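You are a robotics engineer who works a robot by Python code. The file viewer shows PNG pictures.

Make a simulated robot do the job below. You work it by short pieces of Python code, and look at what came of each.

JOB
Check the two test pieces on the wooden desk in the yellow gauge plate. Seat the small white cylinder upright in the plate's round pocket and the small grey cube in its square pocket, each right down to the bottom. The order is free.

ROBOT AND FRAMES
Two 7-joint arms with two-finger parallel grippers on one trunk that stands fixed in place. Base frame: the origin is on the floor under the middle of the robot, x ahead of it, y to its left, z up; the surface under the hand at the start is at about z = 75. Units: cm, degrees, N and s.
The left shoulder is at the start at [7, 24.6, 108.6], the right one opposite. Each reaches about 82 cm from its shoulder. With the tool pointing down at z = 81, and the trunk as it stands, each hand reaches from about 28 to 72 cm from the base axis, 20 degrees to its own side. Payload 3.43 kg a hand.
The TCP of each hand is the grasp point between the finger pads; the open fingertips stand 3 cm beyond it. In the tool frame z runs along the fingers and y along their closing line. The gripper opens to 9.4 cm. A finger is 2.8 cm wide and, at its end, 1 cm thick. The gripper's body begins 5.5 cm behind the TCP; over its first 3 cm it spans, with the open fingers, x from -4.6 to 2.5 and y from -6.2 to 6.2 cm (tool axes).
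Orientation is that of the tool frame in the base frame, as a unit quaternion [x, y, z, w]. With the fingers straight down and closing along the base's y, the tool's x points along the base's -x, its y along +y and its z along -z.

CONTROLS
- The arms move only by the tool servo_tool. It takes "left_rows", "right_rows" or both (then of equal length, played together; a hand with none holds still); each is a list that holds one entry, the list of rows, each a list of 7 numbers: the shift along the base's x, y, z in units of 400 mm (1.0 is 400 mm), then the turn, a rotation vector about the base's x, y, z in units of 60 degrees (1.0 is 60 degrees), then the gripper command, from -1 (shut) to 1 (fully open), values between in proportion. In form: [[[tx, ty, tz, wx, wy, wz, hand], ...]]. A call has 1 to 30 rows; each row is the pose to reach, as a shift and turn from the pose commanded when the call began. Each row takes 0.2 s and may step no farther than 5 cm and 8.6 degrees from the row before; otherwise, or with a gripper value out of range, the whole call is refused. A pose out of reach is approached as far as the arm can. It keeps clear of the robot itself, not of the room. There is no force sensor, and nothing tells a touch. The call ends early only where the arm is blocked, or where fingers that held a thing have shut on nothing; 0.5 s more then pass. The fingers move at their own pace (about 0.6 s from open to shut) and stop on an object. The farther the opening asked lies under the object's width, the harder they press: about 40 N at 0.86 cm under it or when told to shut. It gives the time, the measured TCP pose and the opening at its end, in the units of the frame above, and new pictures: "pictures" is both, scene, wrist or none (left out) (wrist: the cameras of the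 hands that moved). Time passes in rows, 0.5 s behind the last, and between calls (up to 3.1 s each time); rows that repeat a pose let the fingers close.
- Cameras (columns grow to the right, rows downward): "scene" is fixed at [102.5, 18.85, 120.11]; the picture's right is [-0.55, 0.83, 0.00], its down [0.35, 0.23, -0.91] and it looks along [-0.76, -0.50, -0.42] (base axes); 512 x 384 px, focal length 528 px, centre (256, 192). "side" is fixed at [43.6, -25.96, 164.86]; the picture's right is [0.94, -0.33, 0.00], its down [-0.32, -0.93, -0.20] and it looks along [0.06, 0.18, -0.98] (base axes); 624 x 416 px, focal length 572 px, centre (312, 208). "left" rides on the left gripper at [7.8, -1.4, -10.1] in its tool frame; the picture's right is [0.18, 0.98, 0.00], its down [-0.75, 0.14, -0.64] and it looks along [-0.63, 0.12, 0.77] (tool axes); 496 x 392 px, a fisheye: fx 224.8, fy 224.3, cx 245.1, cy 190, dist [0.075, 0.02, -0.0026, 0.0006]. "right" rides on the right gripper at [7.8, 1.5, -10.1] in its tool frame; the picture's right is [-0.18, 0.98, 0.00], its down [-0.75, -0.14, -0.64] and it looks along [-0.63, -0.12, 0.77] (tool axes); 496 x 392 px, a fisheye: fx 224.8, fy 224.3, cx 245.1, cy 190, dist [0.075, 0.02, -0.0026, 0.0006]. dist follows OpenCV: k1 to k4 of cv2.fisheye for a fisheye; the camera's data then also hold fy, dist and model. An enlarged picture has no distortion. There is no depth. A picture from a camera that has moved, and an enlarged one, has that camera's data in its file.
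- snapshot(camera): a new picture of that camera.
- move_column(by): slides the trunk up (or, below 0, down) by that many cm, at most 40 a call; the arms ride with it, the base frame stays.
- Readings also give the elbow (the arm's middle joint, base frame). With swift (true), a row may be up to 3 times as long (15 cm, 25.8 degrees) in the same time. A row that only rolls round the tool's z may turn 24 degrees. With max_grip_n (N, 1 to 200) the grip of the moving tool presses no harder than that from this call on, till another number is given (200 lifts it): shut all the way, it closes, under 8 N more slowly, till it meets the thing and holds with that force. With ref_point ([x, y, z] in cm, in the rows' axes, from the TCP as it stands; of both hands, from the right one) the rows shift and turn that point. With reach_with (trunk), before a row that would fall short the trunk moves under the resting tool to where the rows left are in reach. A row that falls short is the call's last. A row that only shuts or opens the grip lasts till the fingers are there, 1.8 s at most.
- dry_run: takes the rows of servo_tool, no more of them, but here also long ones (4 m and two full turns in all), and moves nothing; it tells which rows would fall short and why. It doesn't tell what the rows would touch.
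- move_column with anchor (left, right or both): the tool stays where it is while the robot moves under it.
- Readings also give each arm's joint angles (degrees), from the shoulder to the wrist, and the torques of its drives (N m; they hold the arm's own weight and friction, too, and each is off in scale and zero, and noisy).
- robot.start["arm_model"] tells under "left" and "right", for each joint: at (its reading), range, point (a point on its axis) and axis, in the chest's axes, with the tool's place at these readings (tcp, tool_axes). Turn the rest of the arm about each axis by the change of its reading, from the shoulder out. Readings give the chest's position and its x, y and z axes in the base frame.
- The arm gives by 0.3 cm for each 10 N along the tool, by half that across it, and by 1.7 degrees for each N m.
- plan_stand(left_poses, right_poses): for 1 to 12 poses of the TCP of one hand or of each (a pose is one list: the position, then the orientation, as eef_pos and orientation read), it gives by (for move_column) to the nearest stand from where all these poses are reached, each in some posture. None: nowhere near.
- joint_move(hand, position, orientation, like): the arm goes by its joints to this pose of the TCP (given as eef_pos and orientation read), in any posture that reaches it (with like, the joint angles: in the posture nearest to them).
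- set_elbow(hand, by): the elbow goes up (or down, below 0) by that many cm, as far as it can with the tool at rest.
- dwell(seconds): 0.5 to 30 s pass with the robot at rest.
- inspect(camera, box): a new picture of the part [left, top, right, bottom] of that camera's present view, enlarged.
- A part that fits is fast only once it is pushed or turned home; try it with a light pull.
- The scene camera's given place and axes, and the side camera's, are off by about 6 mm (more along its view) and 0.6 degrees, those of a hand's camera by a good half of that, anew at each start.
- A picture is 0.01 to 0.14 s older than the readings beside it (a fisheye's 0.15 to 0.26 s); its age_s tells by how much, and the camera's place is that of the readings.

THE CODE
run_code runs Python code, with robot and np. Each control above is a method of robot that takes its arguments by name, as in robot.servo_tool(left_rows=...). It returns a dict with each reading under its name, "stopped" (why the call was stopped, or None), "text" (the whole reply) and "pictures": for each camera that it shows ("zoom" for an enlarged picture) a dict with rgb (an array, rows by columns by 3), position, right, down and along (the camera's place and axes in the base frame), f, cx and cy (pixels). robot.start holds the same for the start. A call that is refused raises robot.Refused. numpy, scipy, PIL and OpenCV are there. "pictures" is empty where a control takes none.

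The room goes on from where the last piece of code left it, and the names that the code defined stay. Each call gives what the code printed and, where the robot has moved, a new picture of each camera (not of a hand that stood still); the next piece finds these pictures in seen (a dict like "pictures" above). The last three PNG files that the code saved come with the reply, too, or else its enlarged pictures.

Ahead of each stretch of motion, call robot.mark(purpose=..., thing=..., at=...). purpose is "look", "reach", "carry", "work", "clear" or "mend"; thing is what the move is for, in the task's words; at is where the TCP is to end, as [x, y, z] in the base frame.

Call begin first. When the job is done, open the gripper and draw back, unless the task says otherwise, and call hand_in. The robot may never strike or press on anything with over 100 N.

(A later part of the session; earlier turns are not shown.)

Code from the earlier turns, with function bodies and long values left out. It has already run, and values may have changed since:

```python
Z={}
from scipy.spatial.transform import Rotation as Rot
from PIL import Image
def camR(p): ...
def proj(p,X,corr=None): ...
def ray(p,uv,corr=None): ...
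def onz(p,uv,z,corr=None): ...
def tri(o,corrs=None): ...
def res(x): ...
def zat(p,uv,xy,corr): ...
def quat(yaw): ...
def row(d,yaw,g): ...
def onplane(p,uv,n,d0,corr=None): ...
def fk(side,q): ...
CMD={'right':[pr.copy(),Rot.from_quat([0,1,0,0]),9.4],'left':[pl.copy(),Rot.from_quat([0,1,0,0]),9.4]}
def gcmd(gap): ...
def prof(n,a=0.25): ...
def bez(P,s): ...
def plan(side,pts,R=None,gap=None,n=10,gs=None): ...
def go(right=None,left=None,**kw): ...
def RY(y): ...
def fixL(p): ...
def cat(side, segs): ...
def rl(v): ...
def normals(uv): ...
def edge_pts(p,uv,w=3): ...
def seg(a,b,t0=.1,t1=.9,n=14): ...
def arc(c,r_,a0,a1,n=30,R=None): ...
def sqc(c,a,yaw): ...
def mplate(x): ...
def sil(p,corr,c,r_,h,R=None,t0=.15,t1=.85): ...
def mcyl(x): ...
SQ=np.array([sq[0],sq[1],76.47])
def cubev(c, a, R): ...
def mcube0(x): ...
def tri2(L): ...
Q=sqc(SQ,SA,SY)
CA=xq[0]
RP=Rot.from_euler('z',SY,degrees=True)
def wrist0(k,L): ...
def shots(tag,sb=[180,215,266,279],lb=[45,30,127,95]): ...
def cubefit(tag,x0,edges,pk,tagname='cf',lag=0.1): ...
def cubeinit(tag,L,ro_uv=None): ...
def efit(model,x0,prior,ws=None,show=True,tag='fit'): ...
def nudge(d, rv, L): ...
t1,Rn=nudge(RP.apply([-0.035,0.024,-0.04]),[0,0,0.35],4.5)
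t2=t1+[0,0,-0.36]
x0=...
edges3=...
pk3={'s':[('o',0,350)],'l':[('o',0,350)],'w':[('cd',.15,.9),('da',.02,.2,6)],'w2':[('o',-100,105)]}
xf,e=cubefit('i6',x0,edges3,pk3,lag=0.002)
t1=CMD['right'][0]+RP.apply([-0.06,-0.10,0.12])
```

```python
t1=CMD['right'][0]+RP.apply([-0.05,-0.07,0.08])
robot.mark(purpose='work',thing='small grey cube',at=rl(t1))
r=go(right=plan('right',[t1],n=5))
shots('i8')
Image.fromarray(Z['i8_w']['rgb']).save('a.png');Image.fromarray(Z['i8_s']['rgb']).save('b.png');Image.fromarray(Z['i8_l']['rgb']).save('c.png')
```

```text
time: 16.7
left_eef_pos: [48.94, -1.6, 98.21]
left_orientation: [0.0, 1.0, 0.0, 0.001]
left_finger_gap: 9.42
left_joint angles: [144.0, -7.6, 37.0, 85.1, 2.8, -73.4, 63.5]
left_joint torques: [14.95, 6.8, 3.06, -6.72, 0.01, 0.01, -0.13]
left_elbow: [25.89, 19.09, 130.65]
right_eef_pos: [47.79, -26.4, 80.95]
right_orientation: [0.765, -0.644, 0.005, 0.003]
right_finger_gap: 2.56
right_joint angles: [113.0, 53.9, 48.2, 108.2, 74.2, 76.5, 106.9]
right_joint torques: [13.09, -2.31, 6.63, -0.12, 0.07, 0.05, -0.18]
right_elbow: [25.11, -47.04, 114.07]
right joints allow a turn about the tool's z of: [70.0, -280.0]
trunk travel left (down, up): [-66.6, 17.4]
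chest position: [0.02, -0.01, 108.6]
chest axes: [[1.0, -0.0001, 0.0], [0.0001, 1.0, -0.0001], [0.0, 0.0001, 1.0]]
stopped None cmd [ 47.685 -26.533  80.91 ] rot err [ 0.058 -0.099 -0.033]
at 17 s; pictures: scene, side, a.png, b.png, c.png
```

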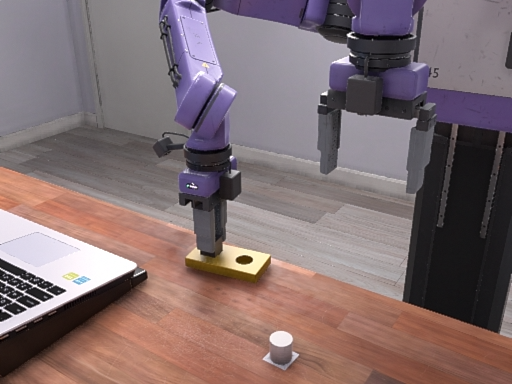

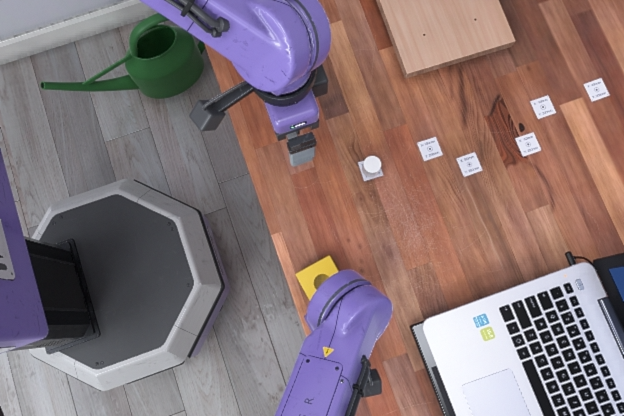

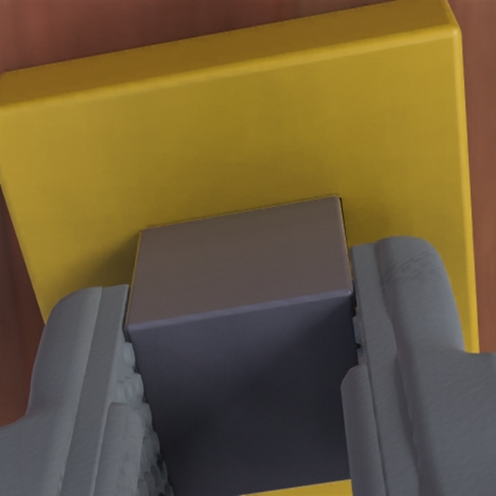

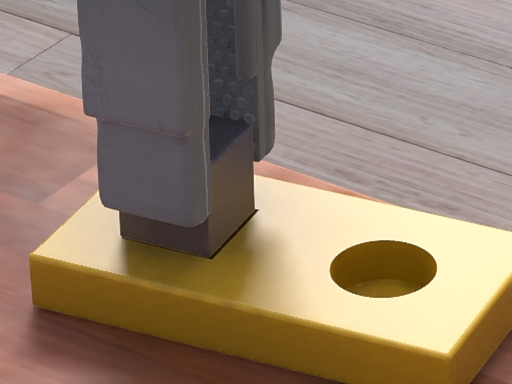

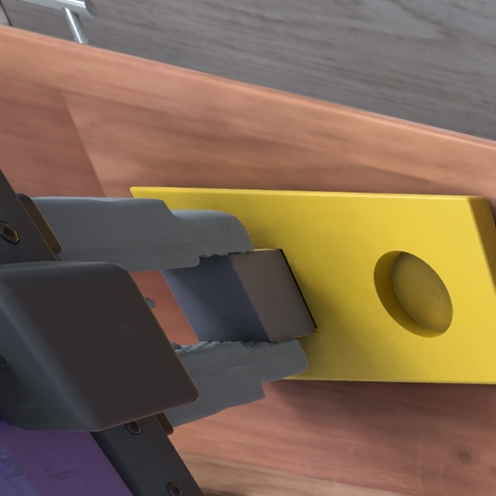

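```python
def crop(k,box,s=5,g=.7):
    a=Z[k]['rgb'][box[1]:box[3],box[0]:box[2]]; return np.array(Image.fromarray((255*(a/255.)**g).astype(np.uint8)).resize((a.shape[1]*s,a.shape[0]*s),Image.BICUBIC))
Image.fromarray(np.vstack([crop(k+'_w',[120,175,360,245]) for k in ['i5','i7','i8']])).save('a.png')
Image.fromarray(np.vstack([crop(k+'_s',[100,195,280,270],6) for k in ['i5','i7','i8']])).save('b.png')
x0=xf.copy(); x0[:3]=[0.02,-.04,0.02]; x0[6:10]=[-1,-.5,-1.5,1]
x0[10:16]=wrist0('i8_w',[(Q['c'],(141,229)),(Q['d'],(342,195))])
edges3={'s':[('aA',.08,.55),('cC',.06,.26,5)],'l':[('DC',.2,.85),('aA',.05,.5,6)],'w':[('cC',.08,.55),('dD',.2,.5)],'w2':[('AB',.15,.85)]}
pk3={'s':[('o',0,350),('ab',)],'l':[('o',0,350)],'w':[],'w2':[('o',-100,105)]}
WS=(4,3,2)
xg,e=cubefit('i8',x0,edges3,pk3,lag=0.002); print(xg,e,sep='\n')
```

```text
i8_s mean 0.05 sd 0.12 | i8_s mean -0.15 sd 0.06 | i8_s mean 0.15 sd 0.09 | i8_s mean 0.08 sd 0.10 | i8_l mean 0.01 sd 0.20 | i8_l mean -0.03 sd 0.32 | i8_l mean -0.05 sd 0.11 | i8_w mean -0.01 sd 0.11 | i8_w mean 0.00 sd 0.06 | i8_w2 mean -0.00 sd 0.12 | i8_w2 mean 0.03 sd 0.12 | 
[ 0.004 -0.082  0.022 -0.502 -0.072  0.973 -0.93  -0.497 -1.726  1.137 -0.251  0.049  0.028  0.04   0.041 -0.031  0.    -0.   ]
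[0.012 0.012 0.013 0.52  0.327 0.318 0.173 0.149 0.185 0.186 0.048 0.05  0.021 0.146 0.147 0.167 0.002 0.002]
at 17 s; pictures: a.png, b.png, cf.png
```

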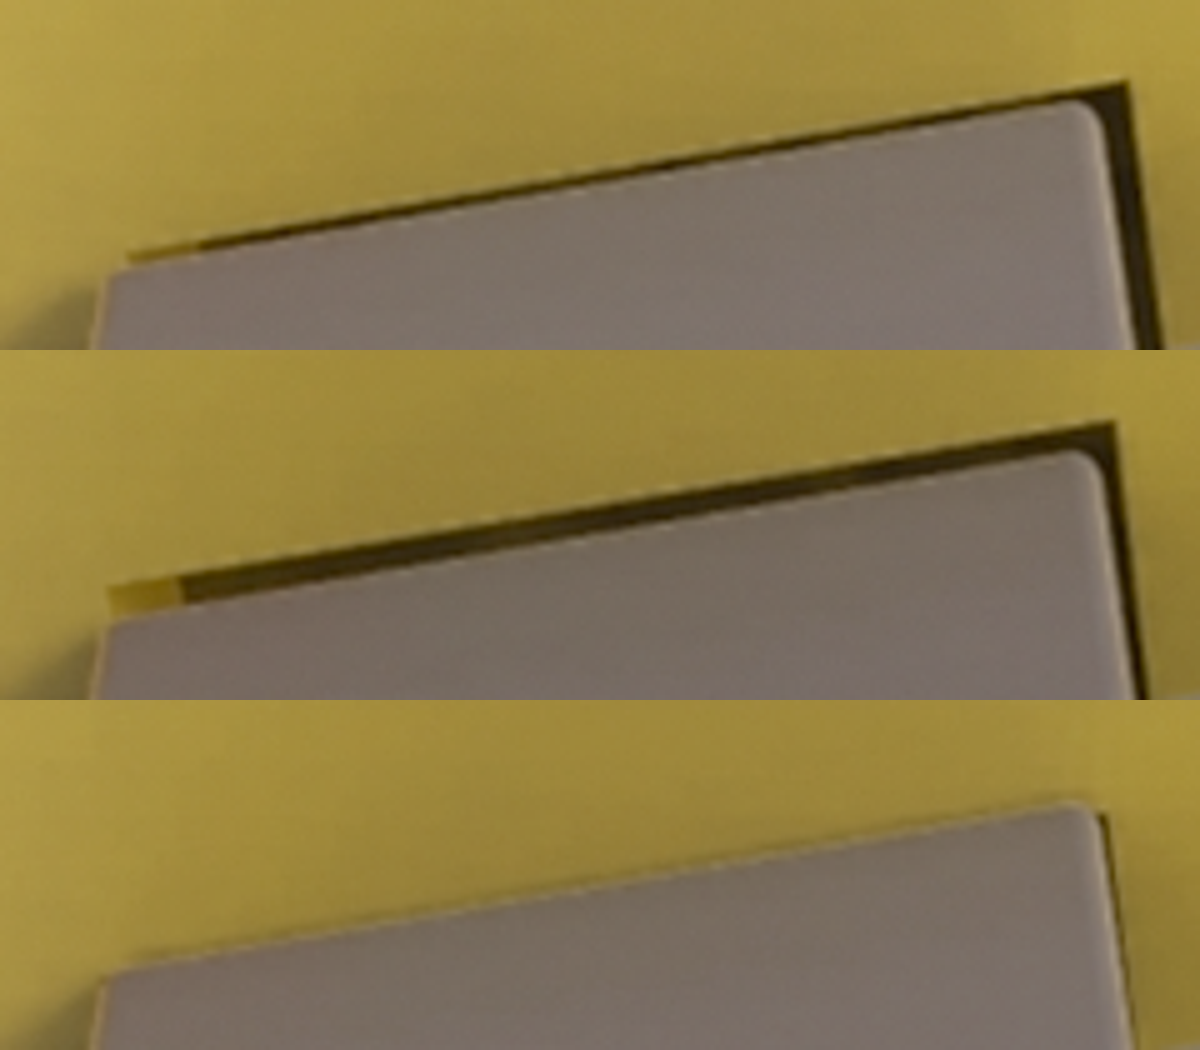

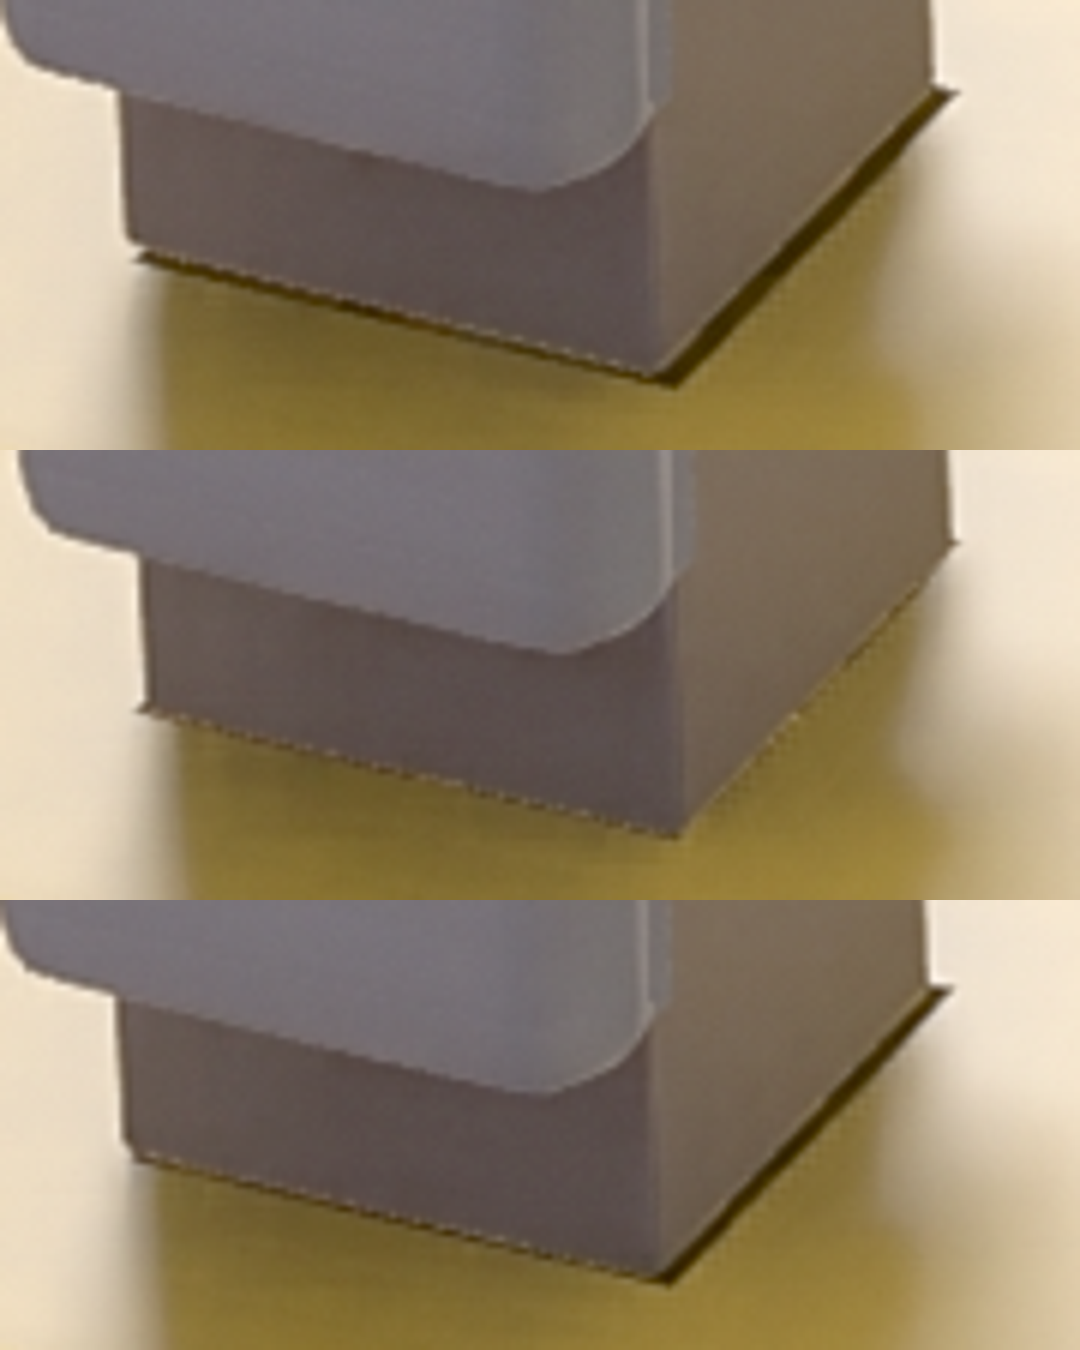

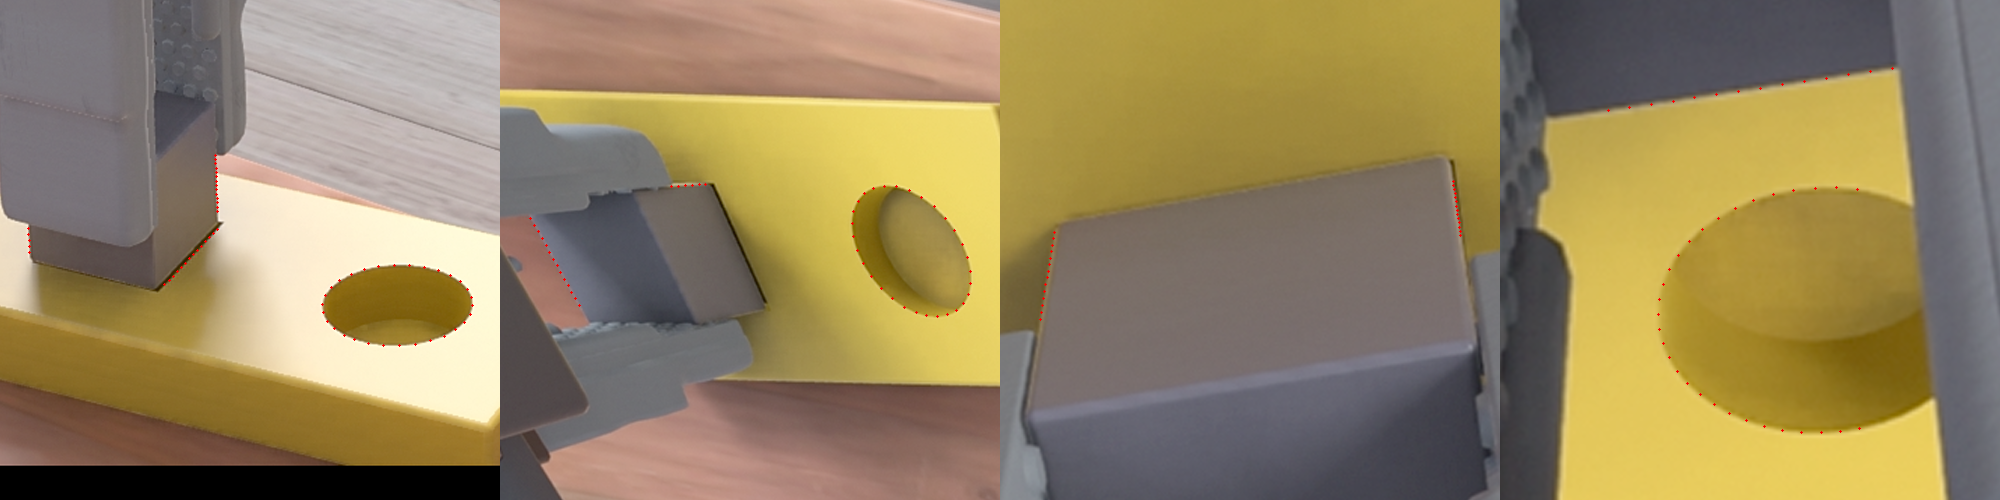

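```python
RLEVEL=CMD['right'][1]; C0=np.array([47.755,-26.405,81.03]); LC=4.55
def posefor(off,tilt,C0,RL,L):
    dR=Rot.from_rotvec(np.radians(RP.apply(tilt))); b=np.array([0,0,-L])
    return C0+RP.apply(off)+b-dR.apply(b), dR*RL
t1,Rn=posefor([-0.12,-0.13,0.05],[-3.3,3.3,0],C0,RLEVEL,LC)
robot.mark(purpose='mend',thing='small grey cube',at=rl(t1))
r=go(right=plan('right',[CMD['right'][0]+[0,0,0.14],t1],Rn,n=5))
r=robot.dwell(seconds=0.5); print(r['time'],r['right_eef_pos'],r['right_orientation'])
shots('i9')
Image.fromarray(Z['i9_w']['rgb']).save('a.png');Image.fromarray(Z['i9_s']['rgb']).save('b.png');Image.fromarray(Z['i9_l']['rgb']).save('c.png')
```

```text
time: 17.9
left_eef_pos: [48.96, -1.6, 98.21]
left_orientation: [0.0, 1.0, 0.0, 0.001]
left_finger_gap: 9.42
left_joint angles: [144.0, -7.6, 37.0, 85.1, 2.8, -73.4, 63.5]
left_joint torques: [14.81, 6.28, 3.1, -6.54, 0.0, 0.06, -0.14]
left_elbow: [25.64, 19.17, 130.06]
right_eef_pos: [47.83, -26.26, 81.01]
right_orientation: [0.765, -0.642, 0.006, 0.043]
right_finger_gap: 2.56
right_joint angles: [113.1, 49.8, 47.6, 105.6, 74.9, 80.4, 105.8]
right_joint torques: [14.11, -2.69, 7.72, -1.07, 0.13, 0.1, -0.21]
right_elbow: [26.47, -45.27, 114.72]
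right joints allow a turn about the tool's z of: [70.0, -280.0]
trunk travel left (down, up): [-66.6, 17.4]
chest position: [-0.07, 0.02, 108.74]
chest axes: [[1.0, -0.0001, -0.0002], [0.0001, 1.0, 0.0], [0.0002, 0.0, 1.0]]
stopped None cmd [ 47.874 -26.252  81.065] rot err [0.265 0.045 0.114]
18.4 [47.84, -26.25, 81.01] [0.765, -0.643, 0.005, 0.044]
at 18 s; pictures: scene, right, side, a.png, b.png, c.png
```

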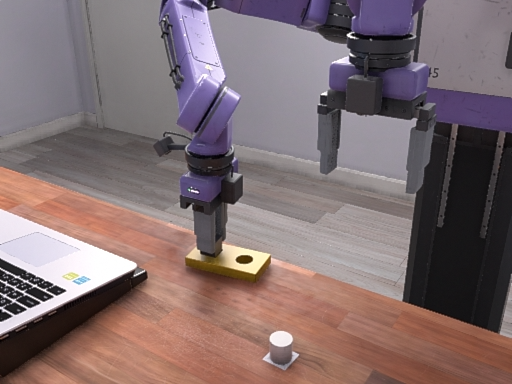

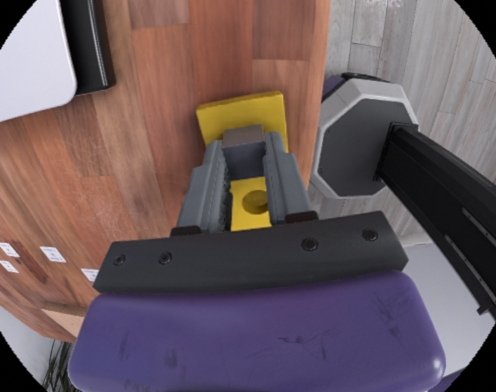

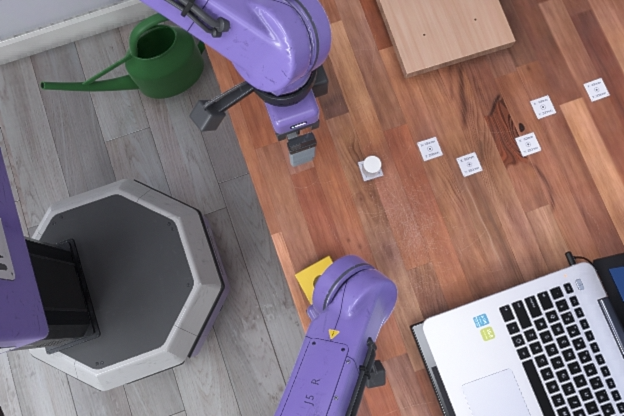

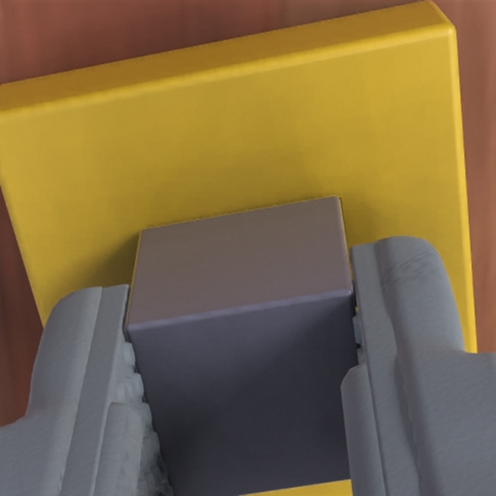

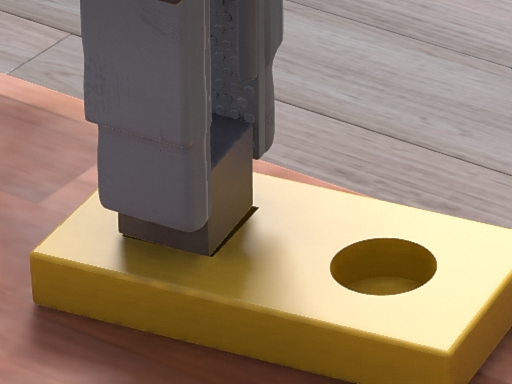

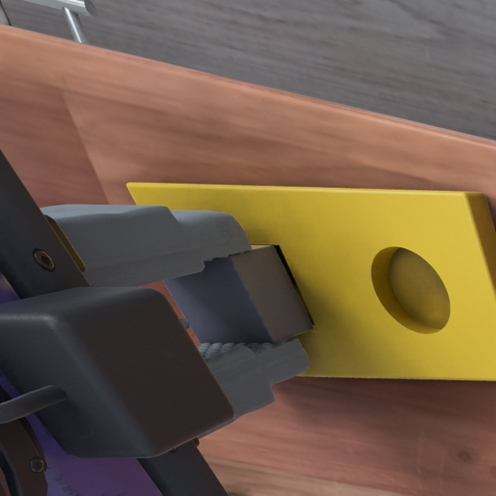

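```python
x0=xg.copy(); x0[:6]=[-0.04,-.12,0.02,-3.2,3.3,0.3]; x0[6:10]=[-1,-2.7,-4,-2.5]
V=cubev(SQ+RP.apply(x0[:3]),CA,RP*Rot.from_rotvec(np.radians(x0[3:6])))
x0[10:16]=wrist0('i9_w',[(V['c'],(141,230)),(V['d'],(338.5,195))])
edges3={'s':[('aA',.08,.55),('cC',.06,.26,5),('ba',.5,.9)],'l':[('DC',.2,.85)],'w':[('cd',),('cC',.08,.55),('dD',.2,.5)],'w2':[('AB',.15,.85)]}
pk3={'s':[('o',0,350),('ab',)],'l':[('o',0,350),('ab',)],'w':[],'w2':[('o',-100,105)]}
xg,e=cubefit('i9',x0,edges3,pk3,lag=0.002); print(xg,e,sep='\n')
Image.fromarray(np.vstack([crop(k+'_s',[100,195,280,270],6) for k in ['i8','i9']])).save('b.png')
Image.fromarray(np.vstack([crop(k+'_w',[120,175,360,245]) for k in ['i8','i9']])).save('a.png')
```

```text
i9_s mean 0.30 sd 0.38 | i9_s mean -0.18 sd 0.22 | i9_s mean -1.44 sd 0.13 | i9_s mean 0.25 sd 0.33 | i9_s mean -0.16 sd 0.12 | i9_l mean -1.56 sd 0.21 | i9_l mean -0.23 sd 0.50 | i9_l mean 0.05 sd 0.21 | i9_w mean 0.14 sd 0.38 | i9_w mean 0.15 sd 0.21 | i9_w mean -0.12 sd 0.46 | i9_w2 mean 0.17 sd 0.13 | i9_w2 mean -0.07 sd 0.18 | 
[ 0.149 -0.046 -0.017 -0.935  0.999  0.796 -0.608 -2.692 -4.843 -2.443 -0.259 -0.168  0.028  0.455  0.034  1.139  0.002  0.   ]
[0.03  0.014 0.021 0.419 0.431 0.368 0.193 0.164 0.175 0.224 0.06  0.093 0.024 0.266 0.188 0.372 0.004 0.002]
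at 18 s; pictures: cf.png, b.png, a.png
```

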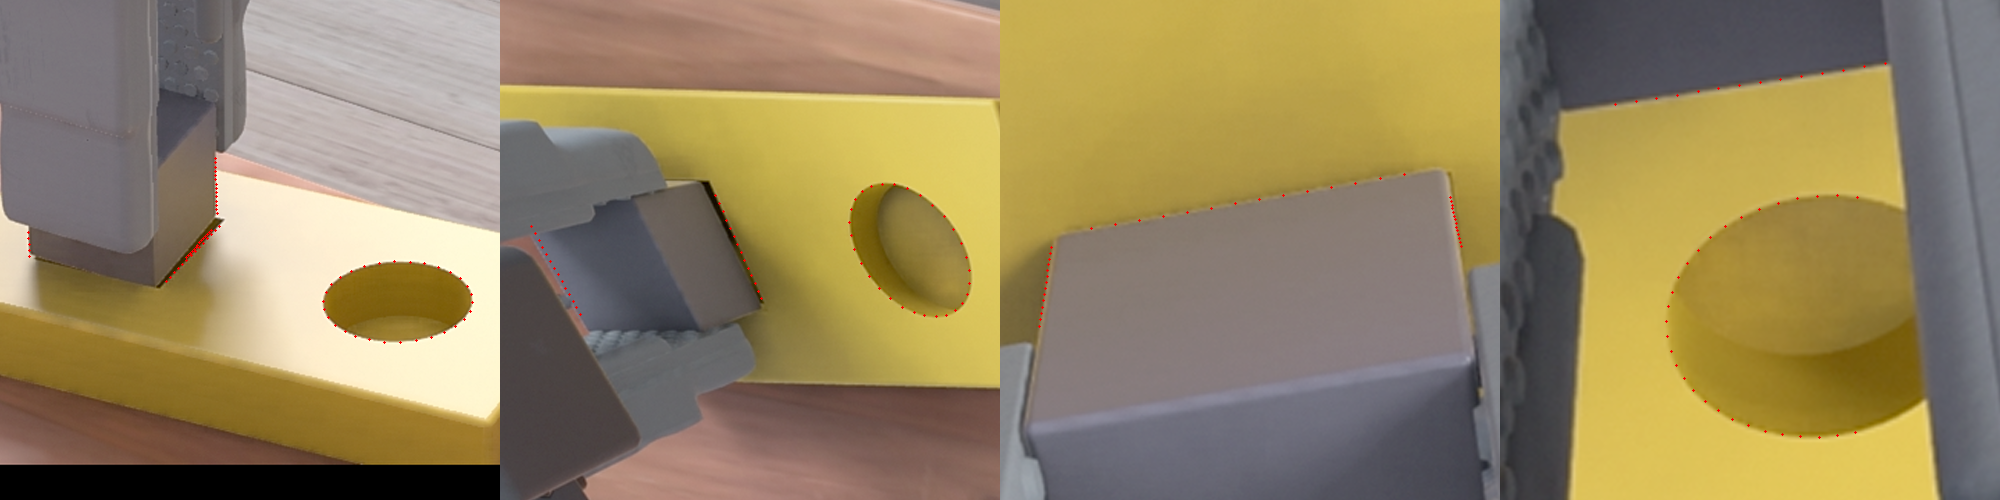

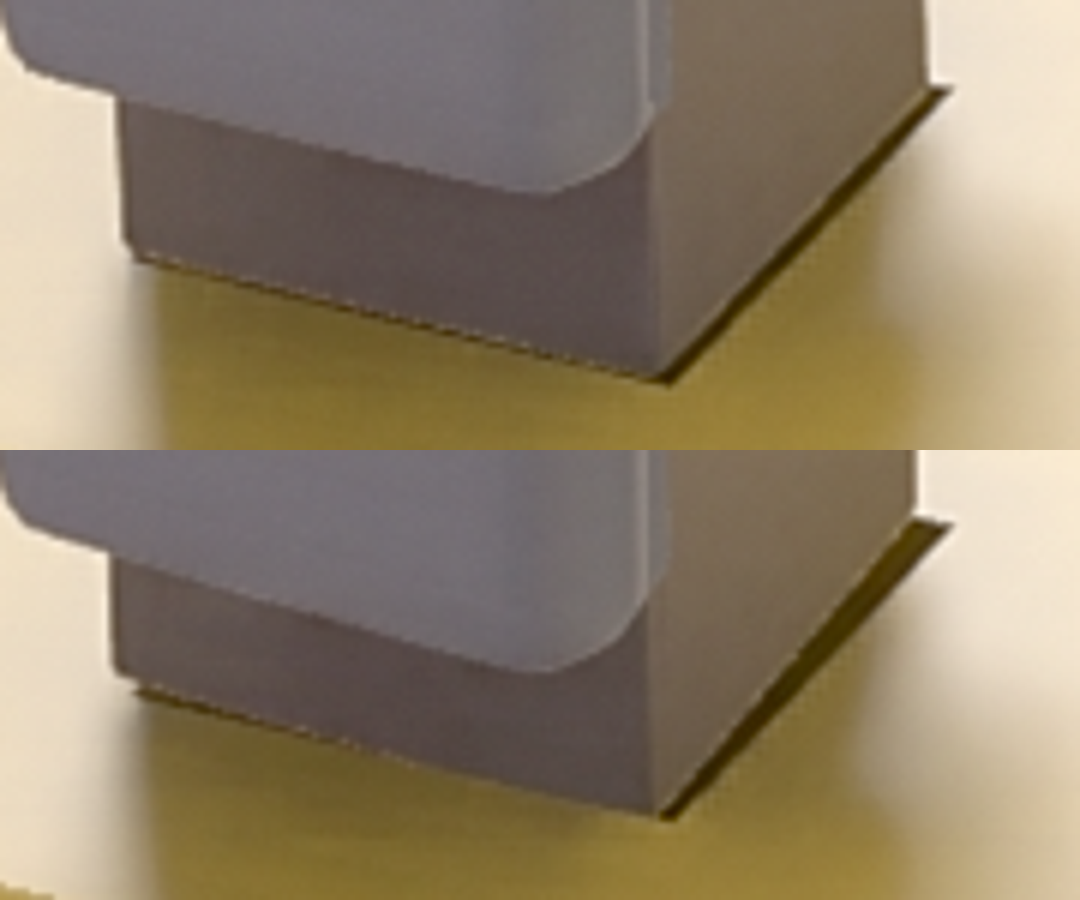

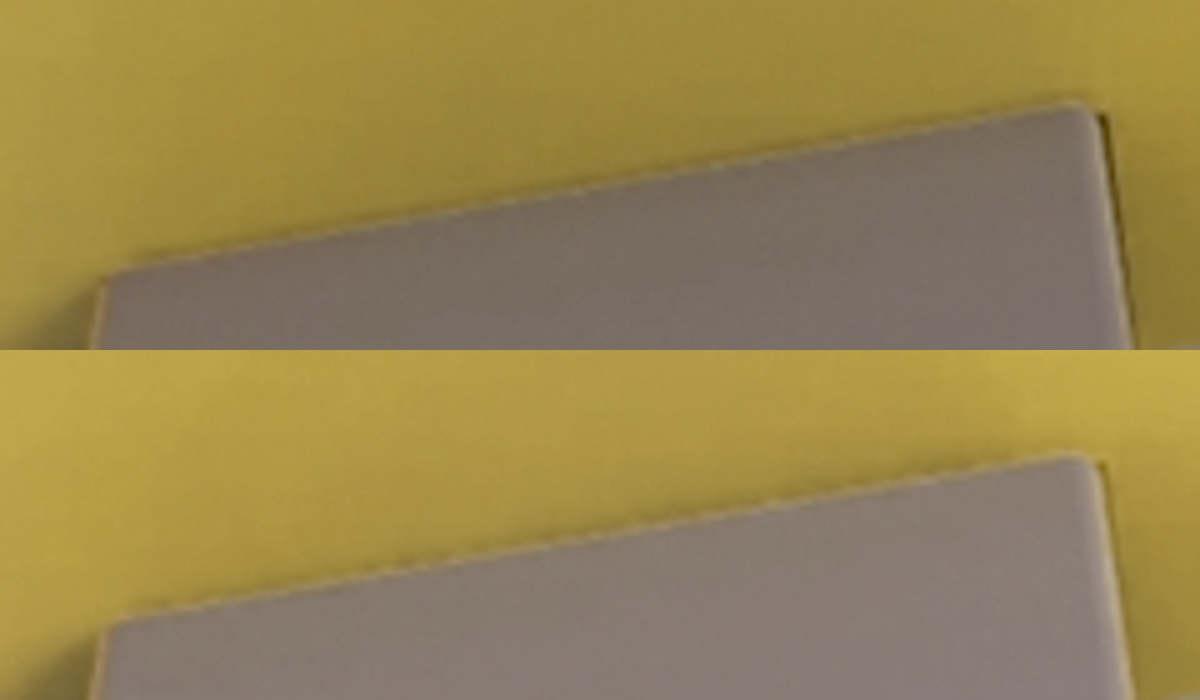

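```python
t1=CMD['right'][0]+RP.apply([0.05,0.22,0.0])
robot.mark(purpose='work',thing='small grey cube',at=rl(t1))
r=go(right=plan('right',[t1],n=5))
shots('i10')
Image.fromarray(Z['i10_s']['rgb']).save('c.png')
Image.fromarray(np.vstack([crop(k+'_s',[100,195,280,270],6) for k in ['i9','i10']])).save('b.png')
Image.fromarray(np.vstack([crop(k+'_w',[120,175,360,245]) for k in ['i9','i10']])).save('a.png')
```

```text
time: 19.7
left_eef_pos: [48.95, -1.62, 98.21]
left_orientation: [0.0, 1.0, 0.0, 0.001]
left_finger_gap: 9.42
left_joint angles: [144.0, -7.6, 37.0, 85.1, 2.8, -73.4, 63.5]
left_joint torques: [14.86, 6.28, 3.11, -6.82, -0.05, 0.02, -0.13]
left_elbow: [25.72, 19.23, 130.23]
right_eef_pos: [47.82, -26.08, 81.0]
right_orientation: [0.764, -0.644, 0.006, 0.043]
right_finger_gap: 2.56
right_joint angles: [113.0, 49.4, 47.8, 105.6, 75.0, 80.5, 106.2]
right_joint torques: [14.32, -3.15, 8.0, -0.55, 0.02, -0.02, -0.14]
right_elbow: [26.53, -45.28, 114.76]
right joints allow a turn about the tool's z of: [70.0, -280.0]
trunk travel left (down, up): [-66.6, 17.4]
chest position: [-0.07, 0.01, 108.74]
chest axes: [[1.0, 0.0, -0.0002], [0.0, 1.0, 0.0002], [0.0002, -0.0002, 1.0]]
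stopped None cmd [ 47.888 -26.027  81.065] rot err [ 0.261  0.034 -0.135]
at 20 s; pictures: scene, side, c.png, b.png, a.png
```

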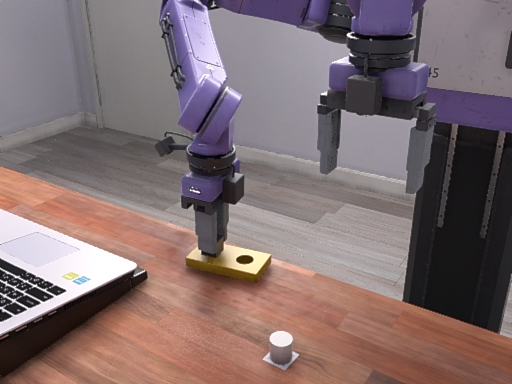

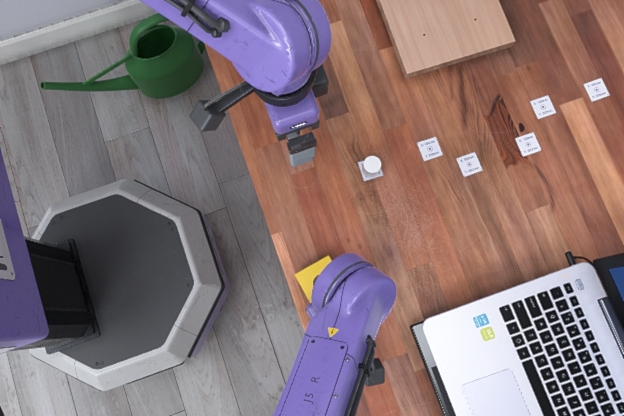

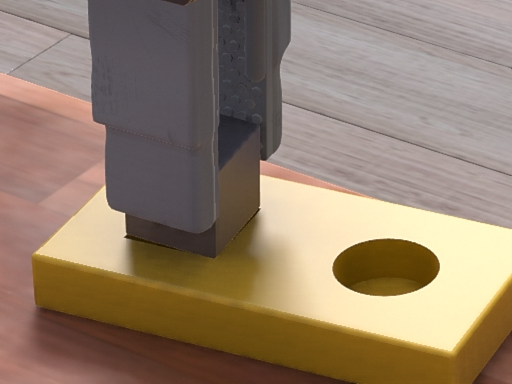

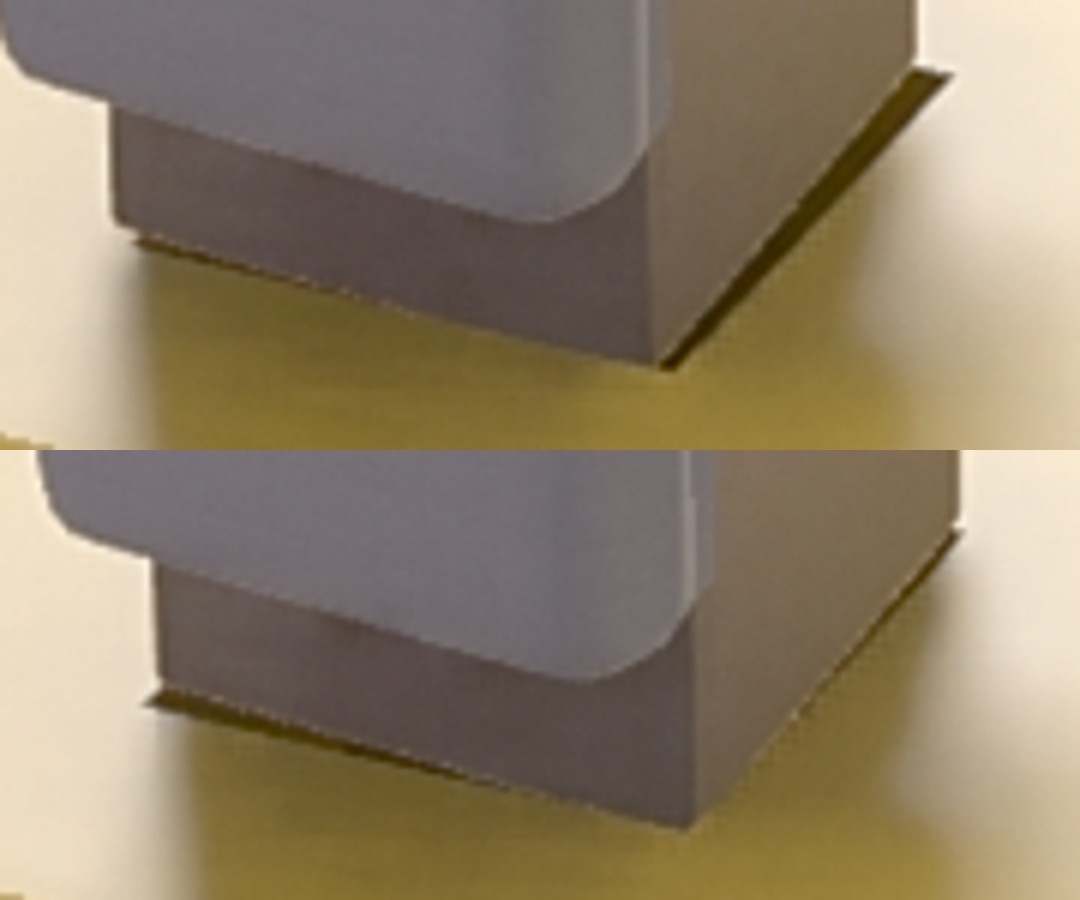

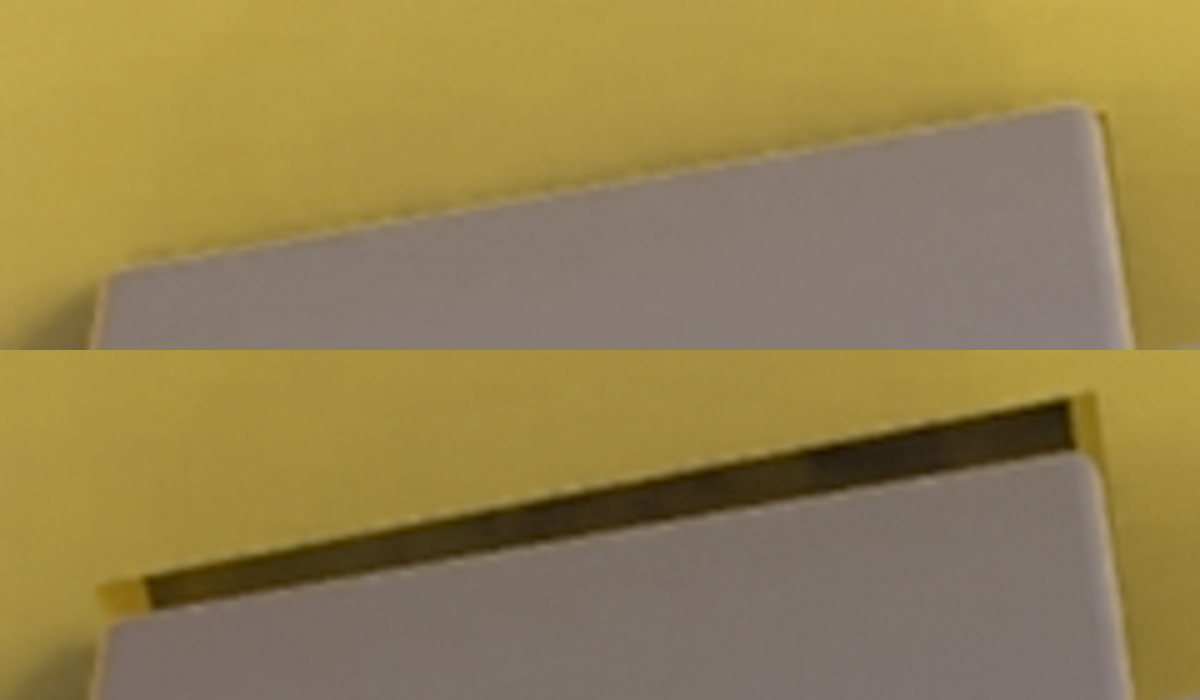

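```python
t1,Rn=posefor([0.0,0.12,-0.33],[-2.2,2.2,0],C0,RLEVEL,LC)
robot.mark(purpose='work',thing='small grey cube',at=rl(t1))
r=go(right=plan('right',[t1],Rn,n=6))
shots('i11')
Image.fromarray(Z['i11_s']['rgb']).save('c.png')
Image.fromarray(np.vstack([crop(k+'_s',[100,195,280,270],6) for k in ['i10','i11']])).save('b.png')
Image.fromarray(np.vstack([crop(k+'_w',[120,175,360,245]) for k in ['i10','i11']])).save('a.png')
```

```text
time: 21.2
left_eef_pos: [48.96, -1.62, 98.21]
left_orientation: [0.0, 1.0, 0.0, 0.001]
left_finger_gap: 9.42
left_joint angles: [144.0, -7.6, 37.0, 85.1, 2.8, -73.4, 63.5]
left_joint torques: [14.74, 6.46, 3.16, -6.74, 0.01, -0.01, -0.12]
left_elbow: [25.72, 19.23, 130.23]
right_eef_pos: [47.78, -26.05, 80.77]
right_orientation: [0.764, -0.644, 0.007, 0.031]
right_finger_gap: 2.56
right_joint angles: [112.5, 50.4, 47.9, 106.2, 74.5, 78.8, 107.0]
right_joint torques: [15.06, -2.03, 7.64, -0.63, -0.05, -0.04, -0.15]
right_elbow: [26.48, -45.6, 114.52]
right joints allow a turn about the tool's z of: [70.0, -280.0]
trunk travel left (down, up): [-66.6, 17.4]
chest position: [-0.07, 0.01, 108.74]
chest axes: [[1.0, 0.0, -0.0001], [0.0, 1.0, 0.0002], [0.0001, -0.0002, 1.0]]
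stopped None cmd [ 47.88  -26.086  80.693] rot err [-0.022 -0.028 -0.12 ]
at 21 s; pictures: scene, right, side, c.png, b.png, a.png
```

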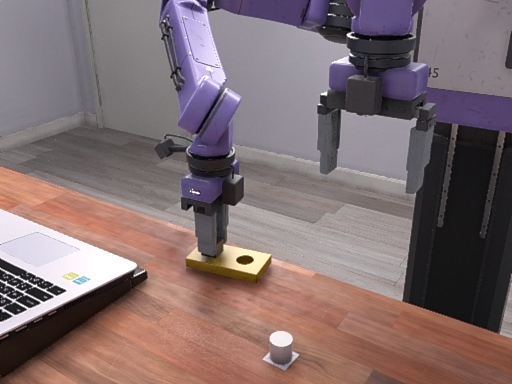

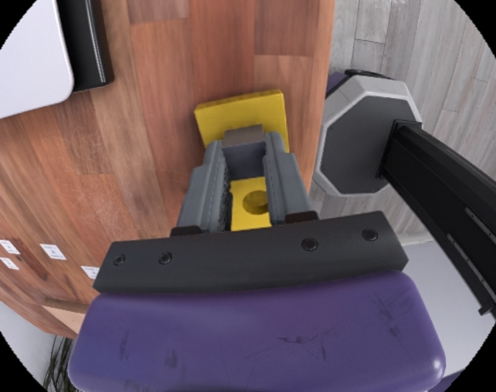

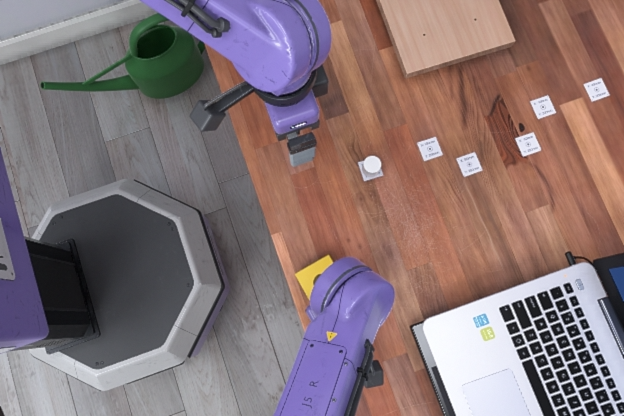

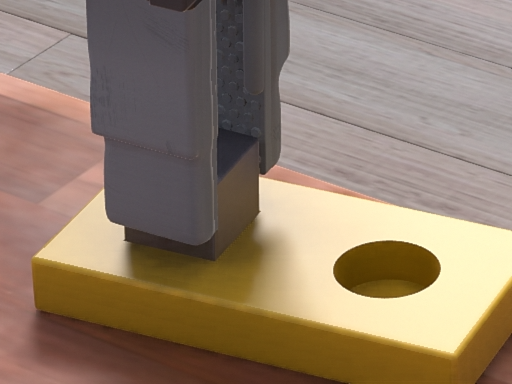

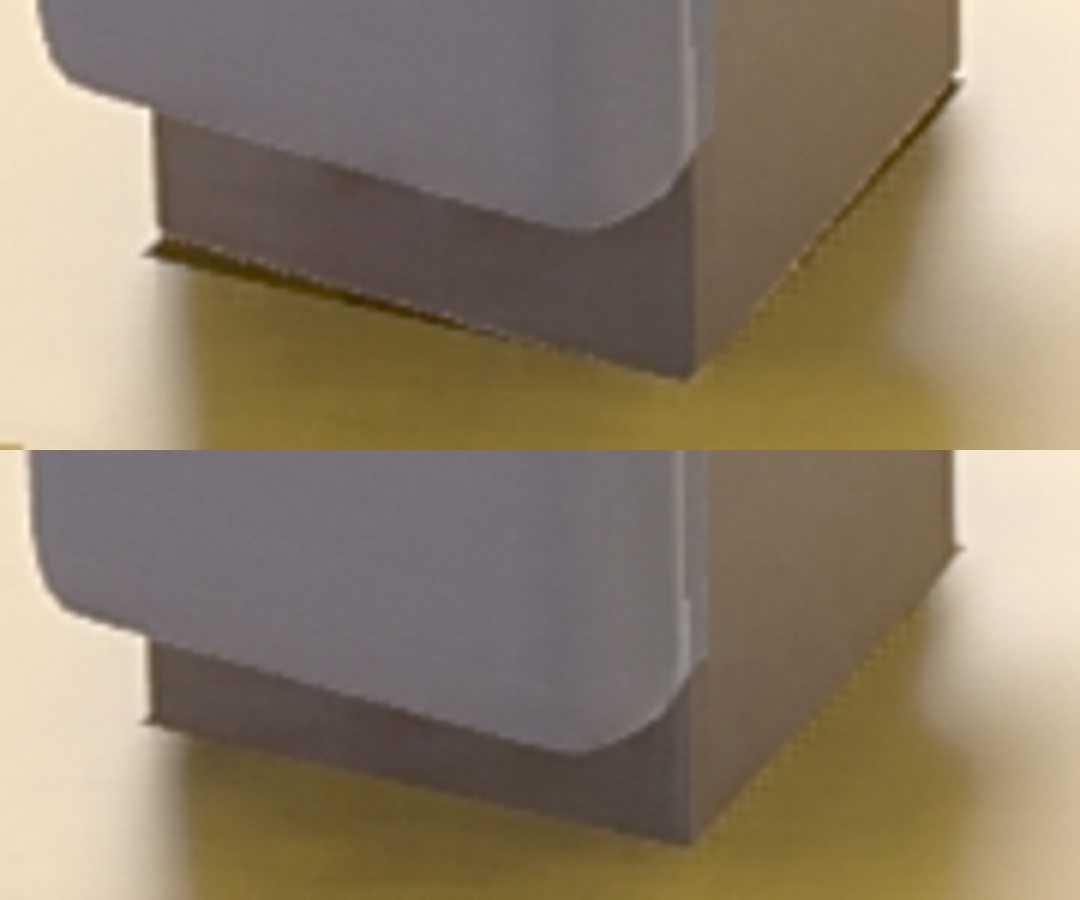

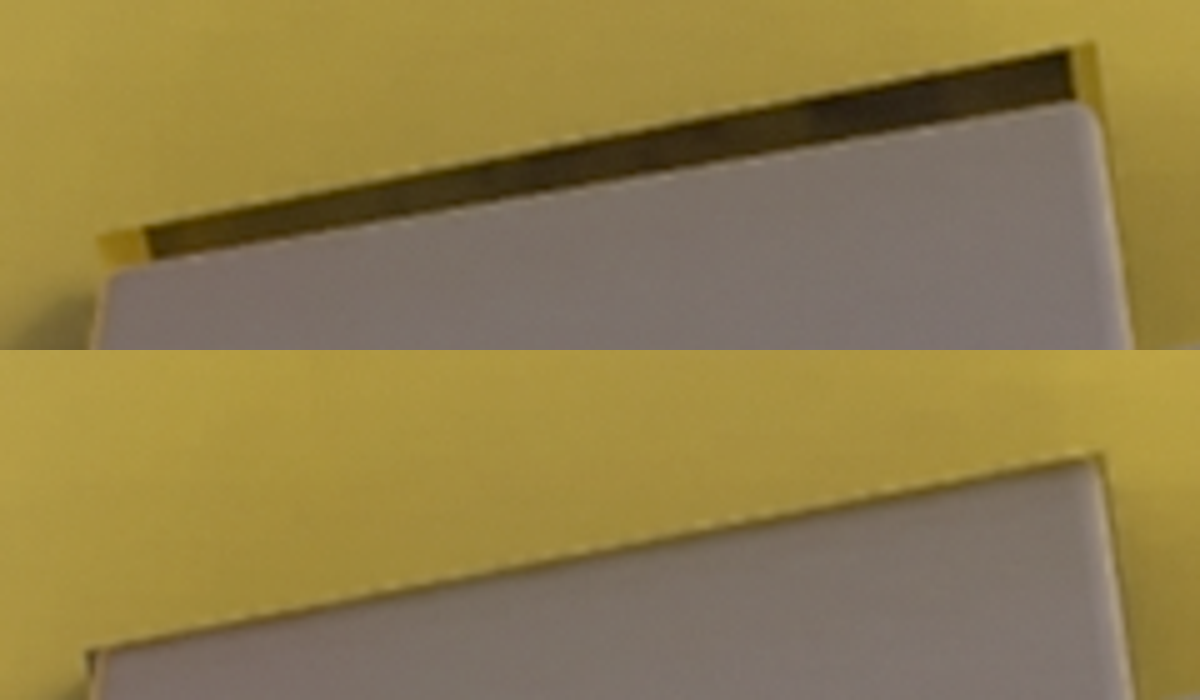

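```python
t1,Rn=posefor([0.0,0.12,-0.55],[0.1,0,0],C0,RLEVEL,LC)
t2=t1+[0,0,-0.87]
robot.mark(purpose='work',thing='small grey cube',at=rl(t2))
r=go(right=cat('right',[([t1],Rn,None,4),([t2],None,None,6)]))
shots('i12')
Image.fromarray(Z['i12_s']['rgb']).save('c.png')
Image.fromarray(crop('i12_s',[80,130,300,280],5)).save('b.png')
Image.fromarray(Z['i12_w']['rgb']).save('a.png')
```

```text
time: 23.3
left_eef_pos: [48.91, -1.6, 98.24]
left_orientation: [0.0, 1.0, 0.0, 0.001]
left_finger_gap: 9.42
left_joint angles: [144.0, -7.6, 37.0, 85.1, 2.8, -73.4, 63.5]
left_joint torques: [14.47, 6.28, 2.99, -6.52, -0.02, 0.07, -0.13]
left_elbow: [25.72, 19.23, 130.23]
right_eef_pos: [47.67, -26.19, 79.85]
right_orientation: [0.765, -0.644, 0.004, 0.002]
right_finger_gap: 2.56
right_joint angles: [111.1, 53.1, 48.3, 107.4, 74.0, 74.8, 107.8]
right_joint torques: [11.95, -3.18, 6.94, -0.23, 0.11, -0.18, -0.17]
right_elbow: [25.91, -46.59, 113.96]
right joints allow a turn about the tool's z of: [70.0, -280.0]
trunk travel left (down, up): [-66.6, 17.4]
chest position: [0.01, -0.11, 108.67]
chest axes: [[1.0, 0.0, 0.0004], [0.0, 1.0, -0.0001], [-0.0004, 0.0001, 1.0]]
stopped None cmd [ 47.737 -26.294  79.61 ] rot err [ 0.121 -0.101 -0.033]
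at 23 s; pictures: scene, right, side, c.png, b.png, a.png
```

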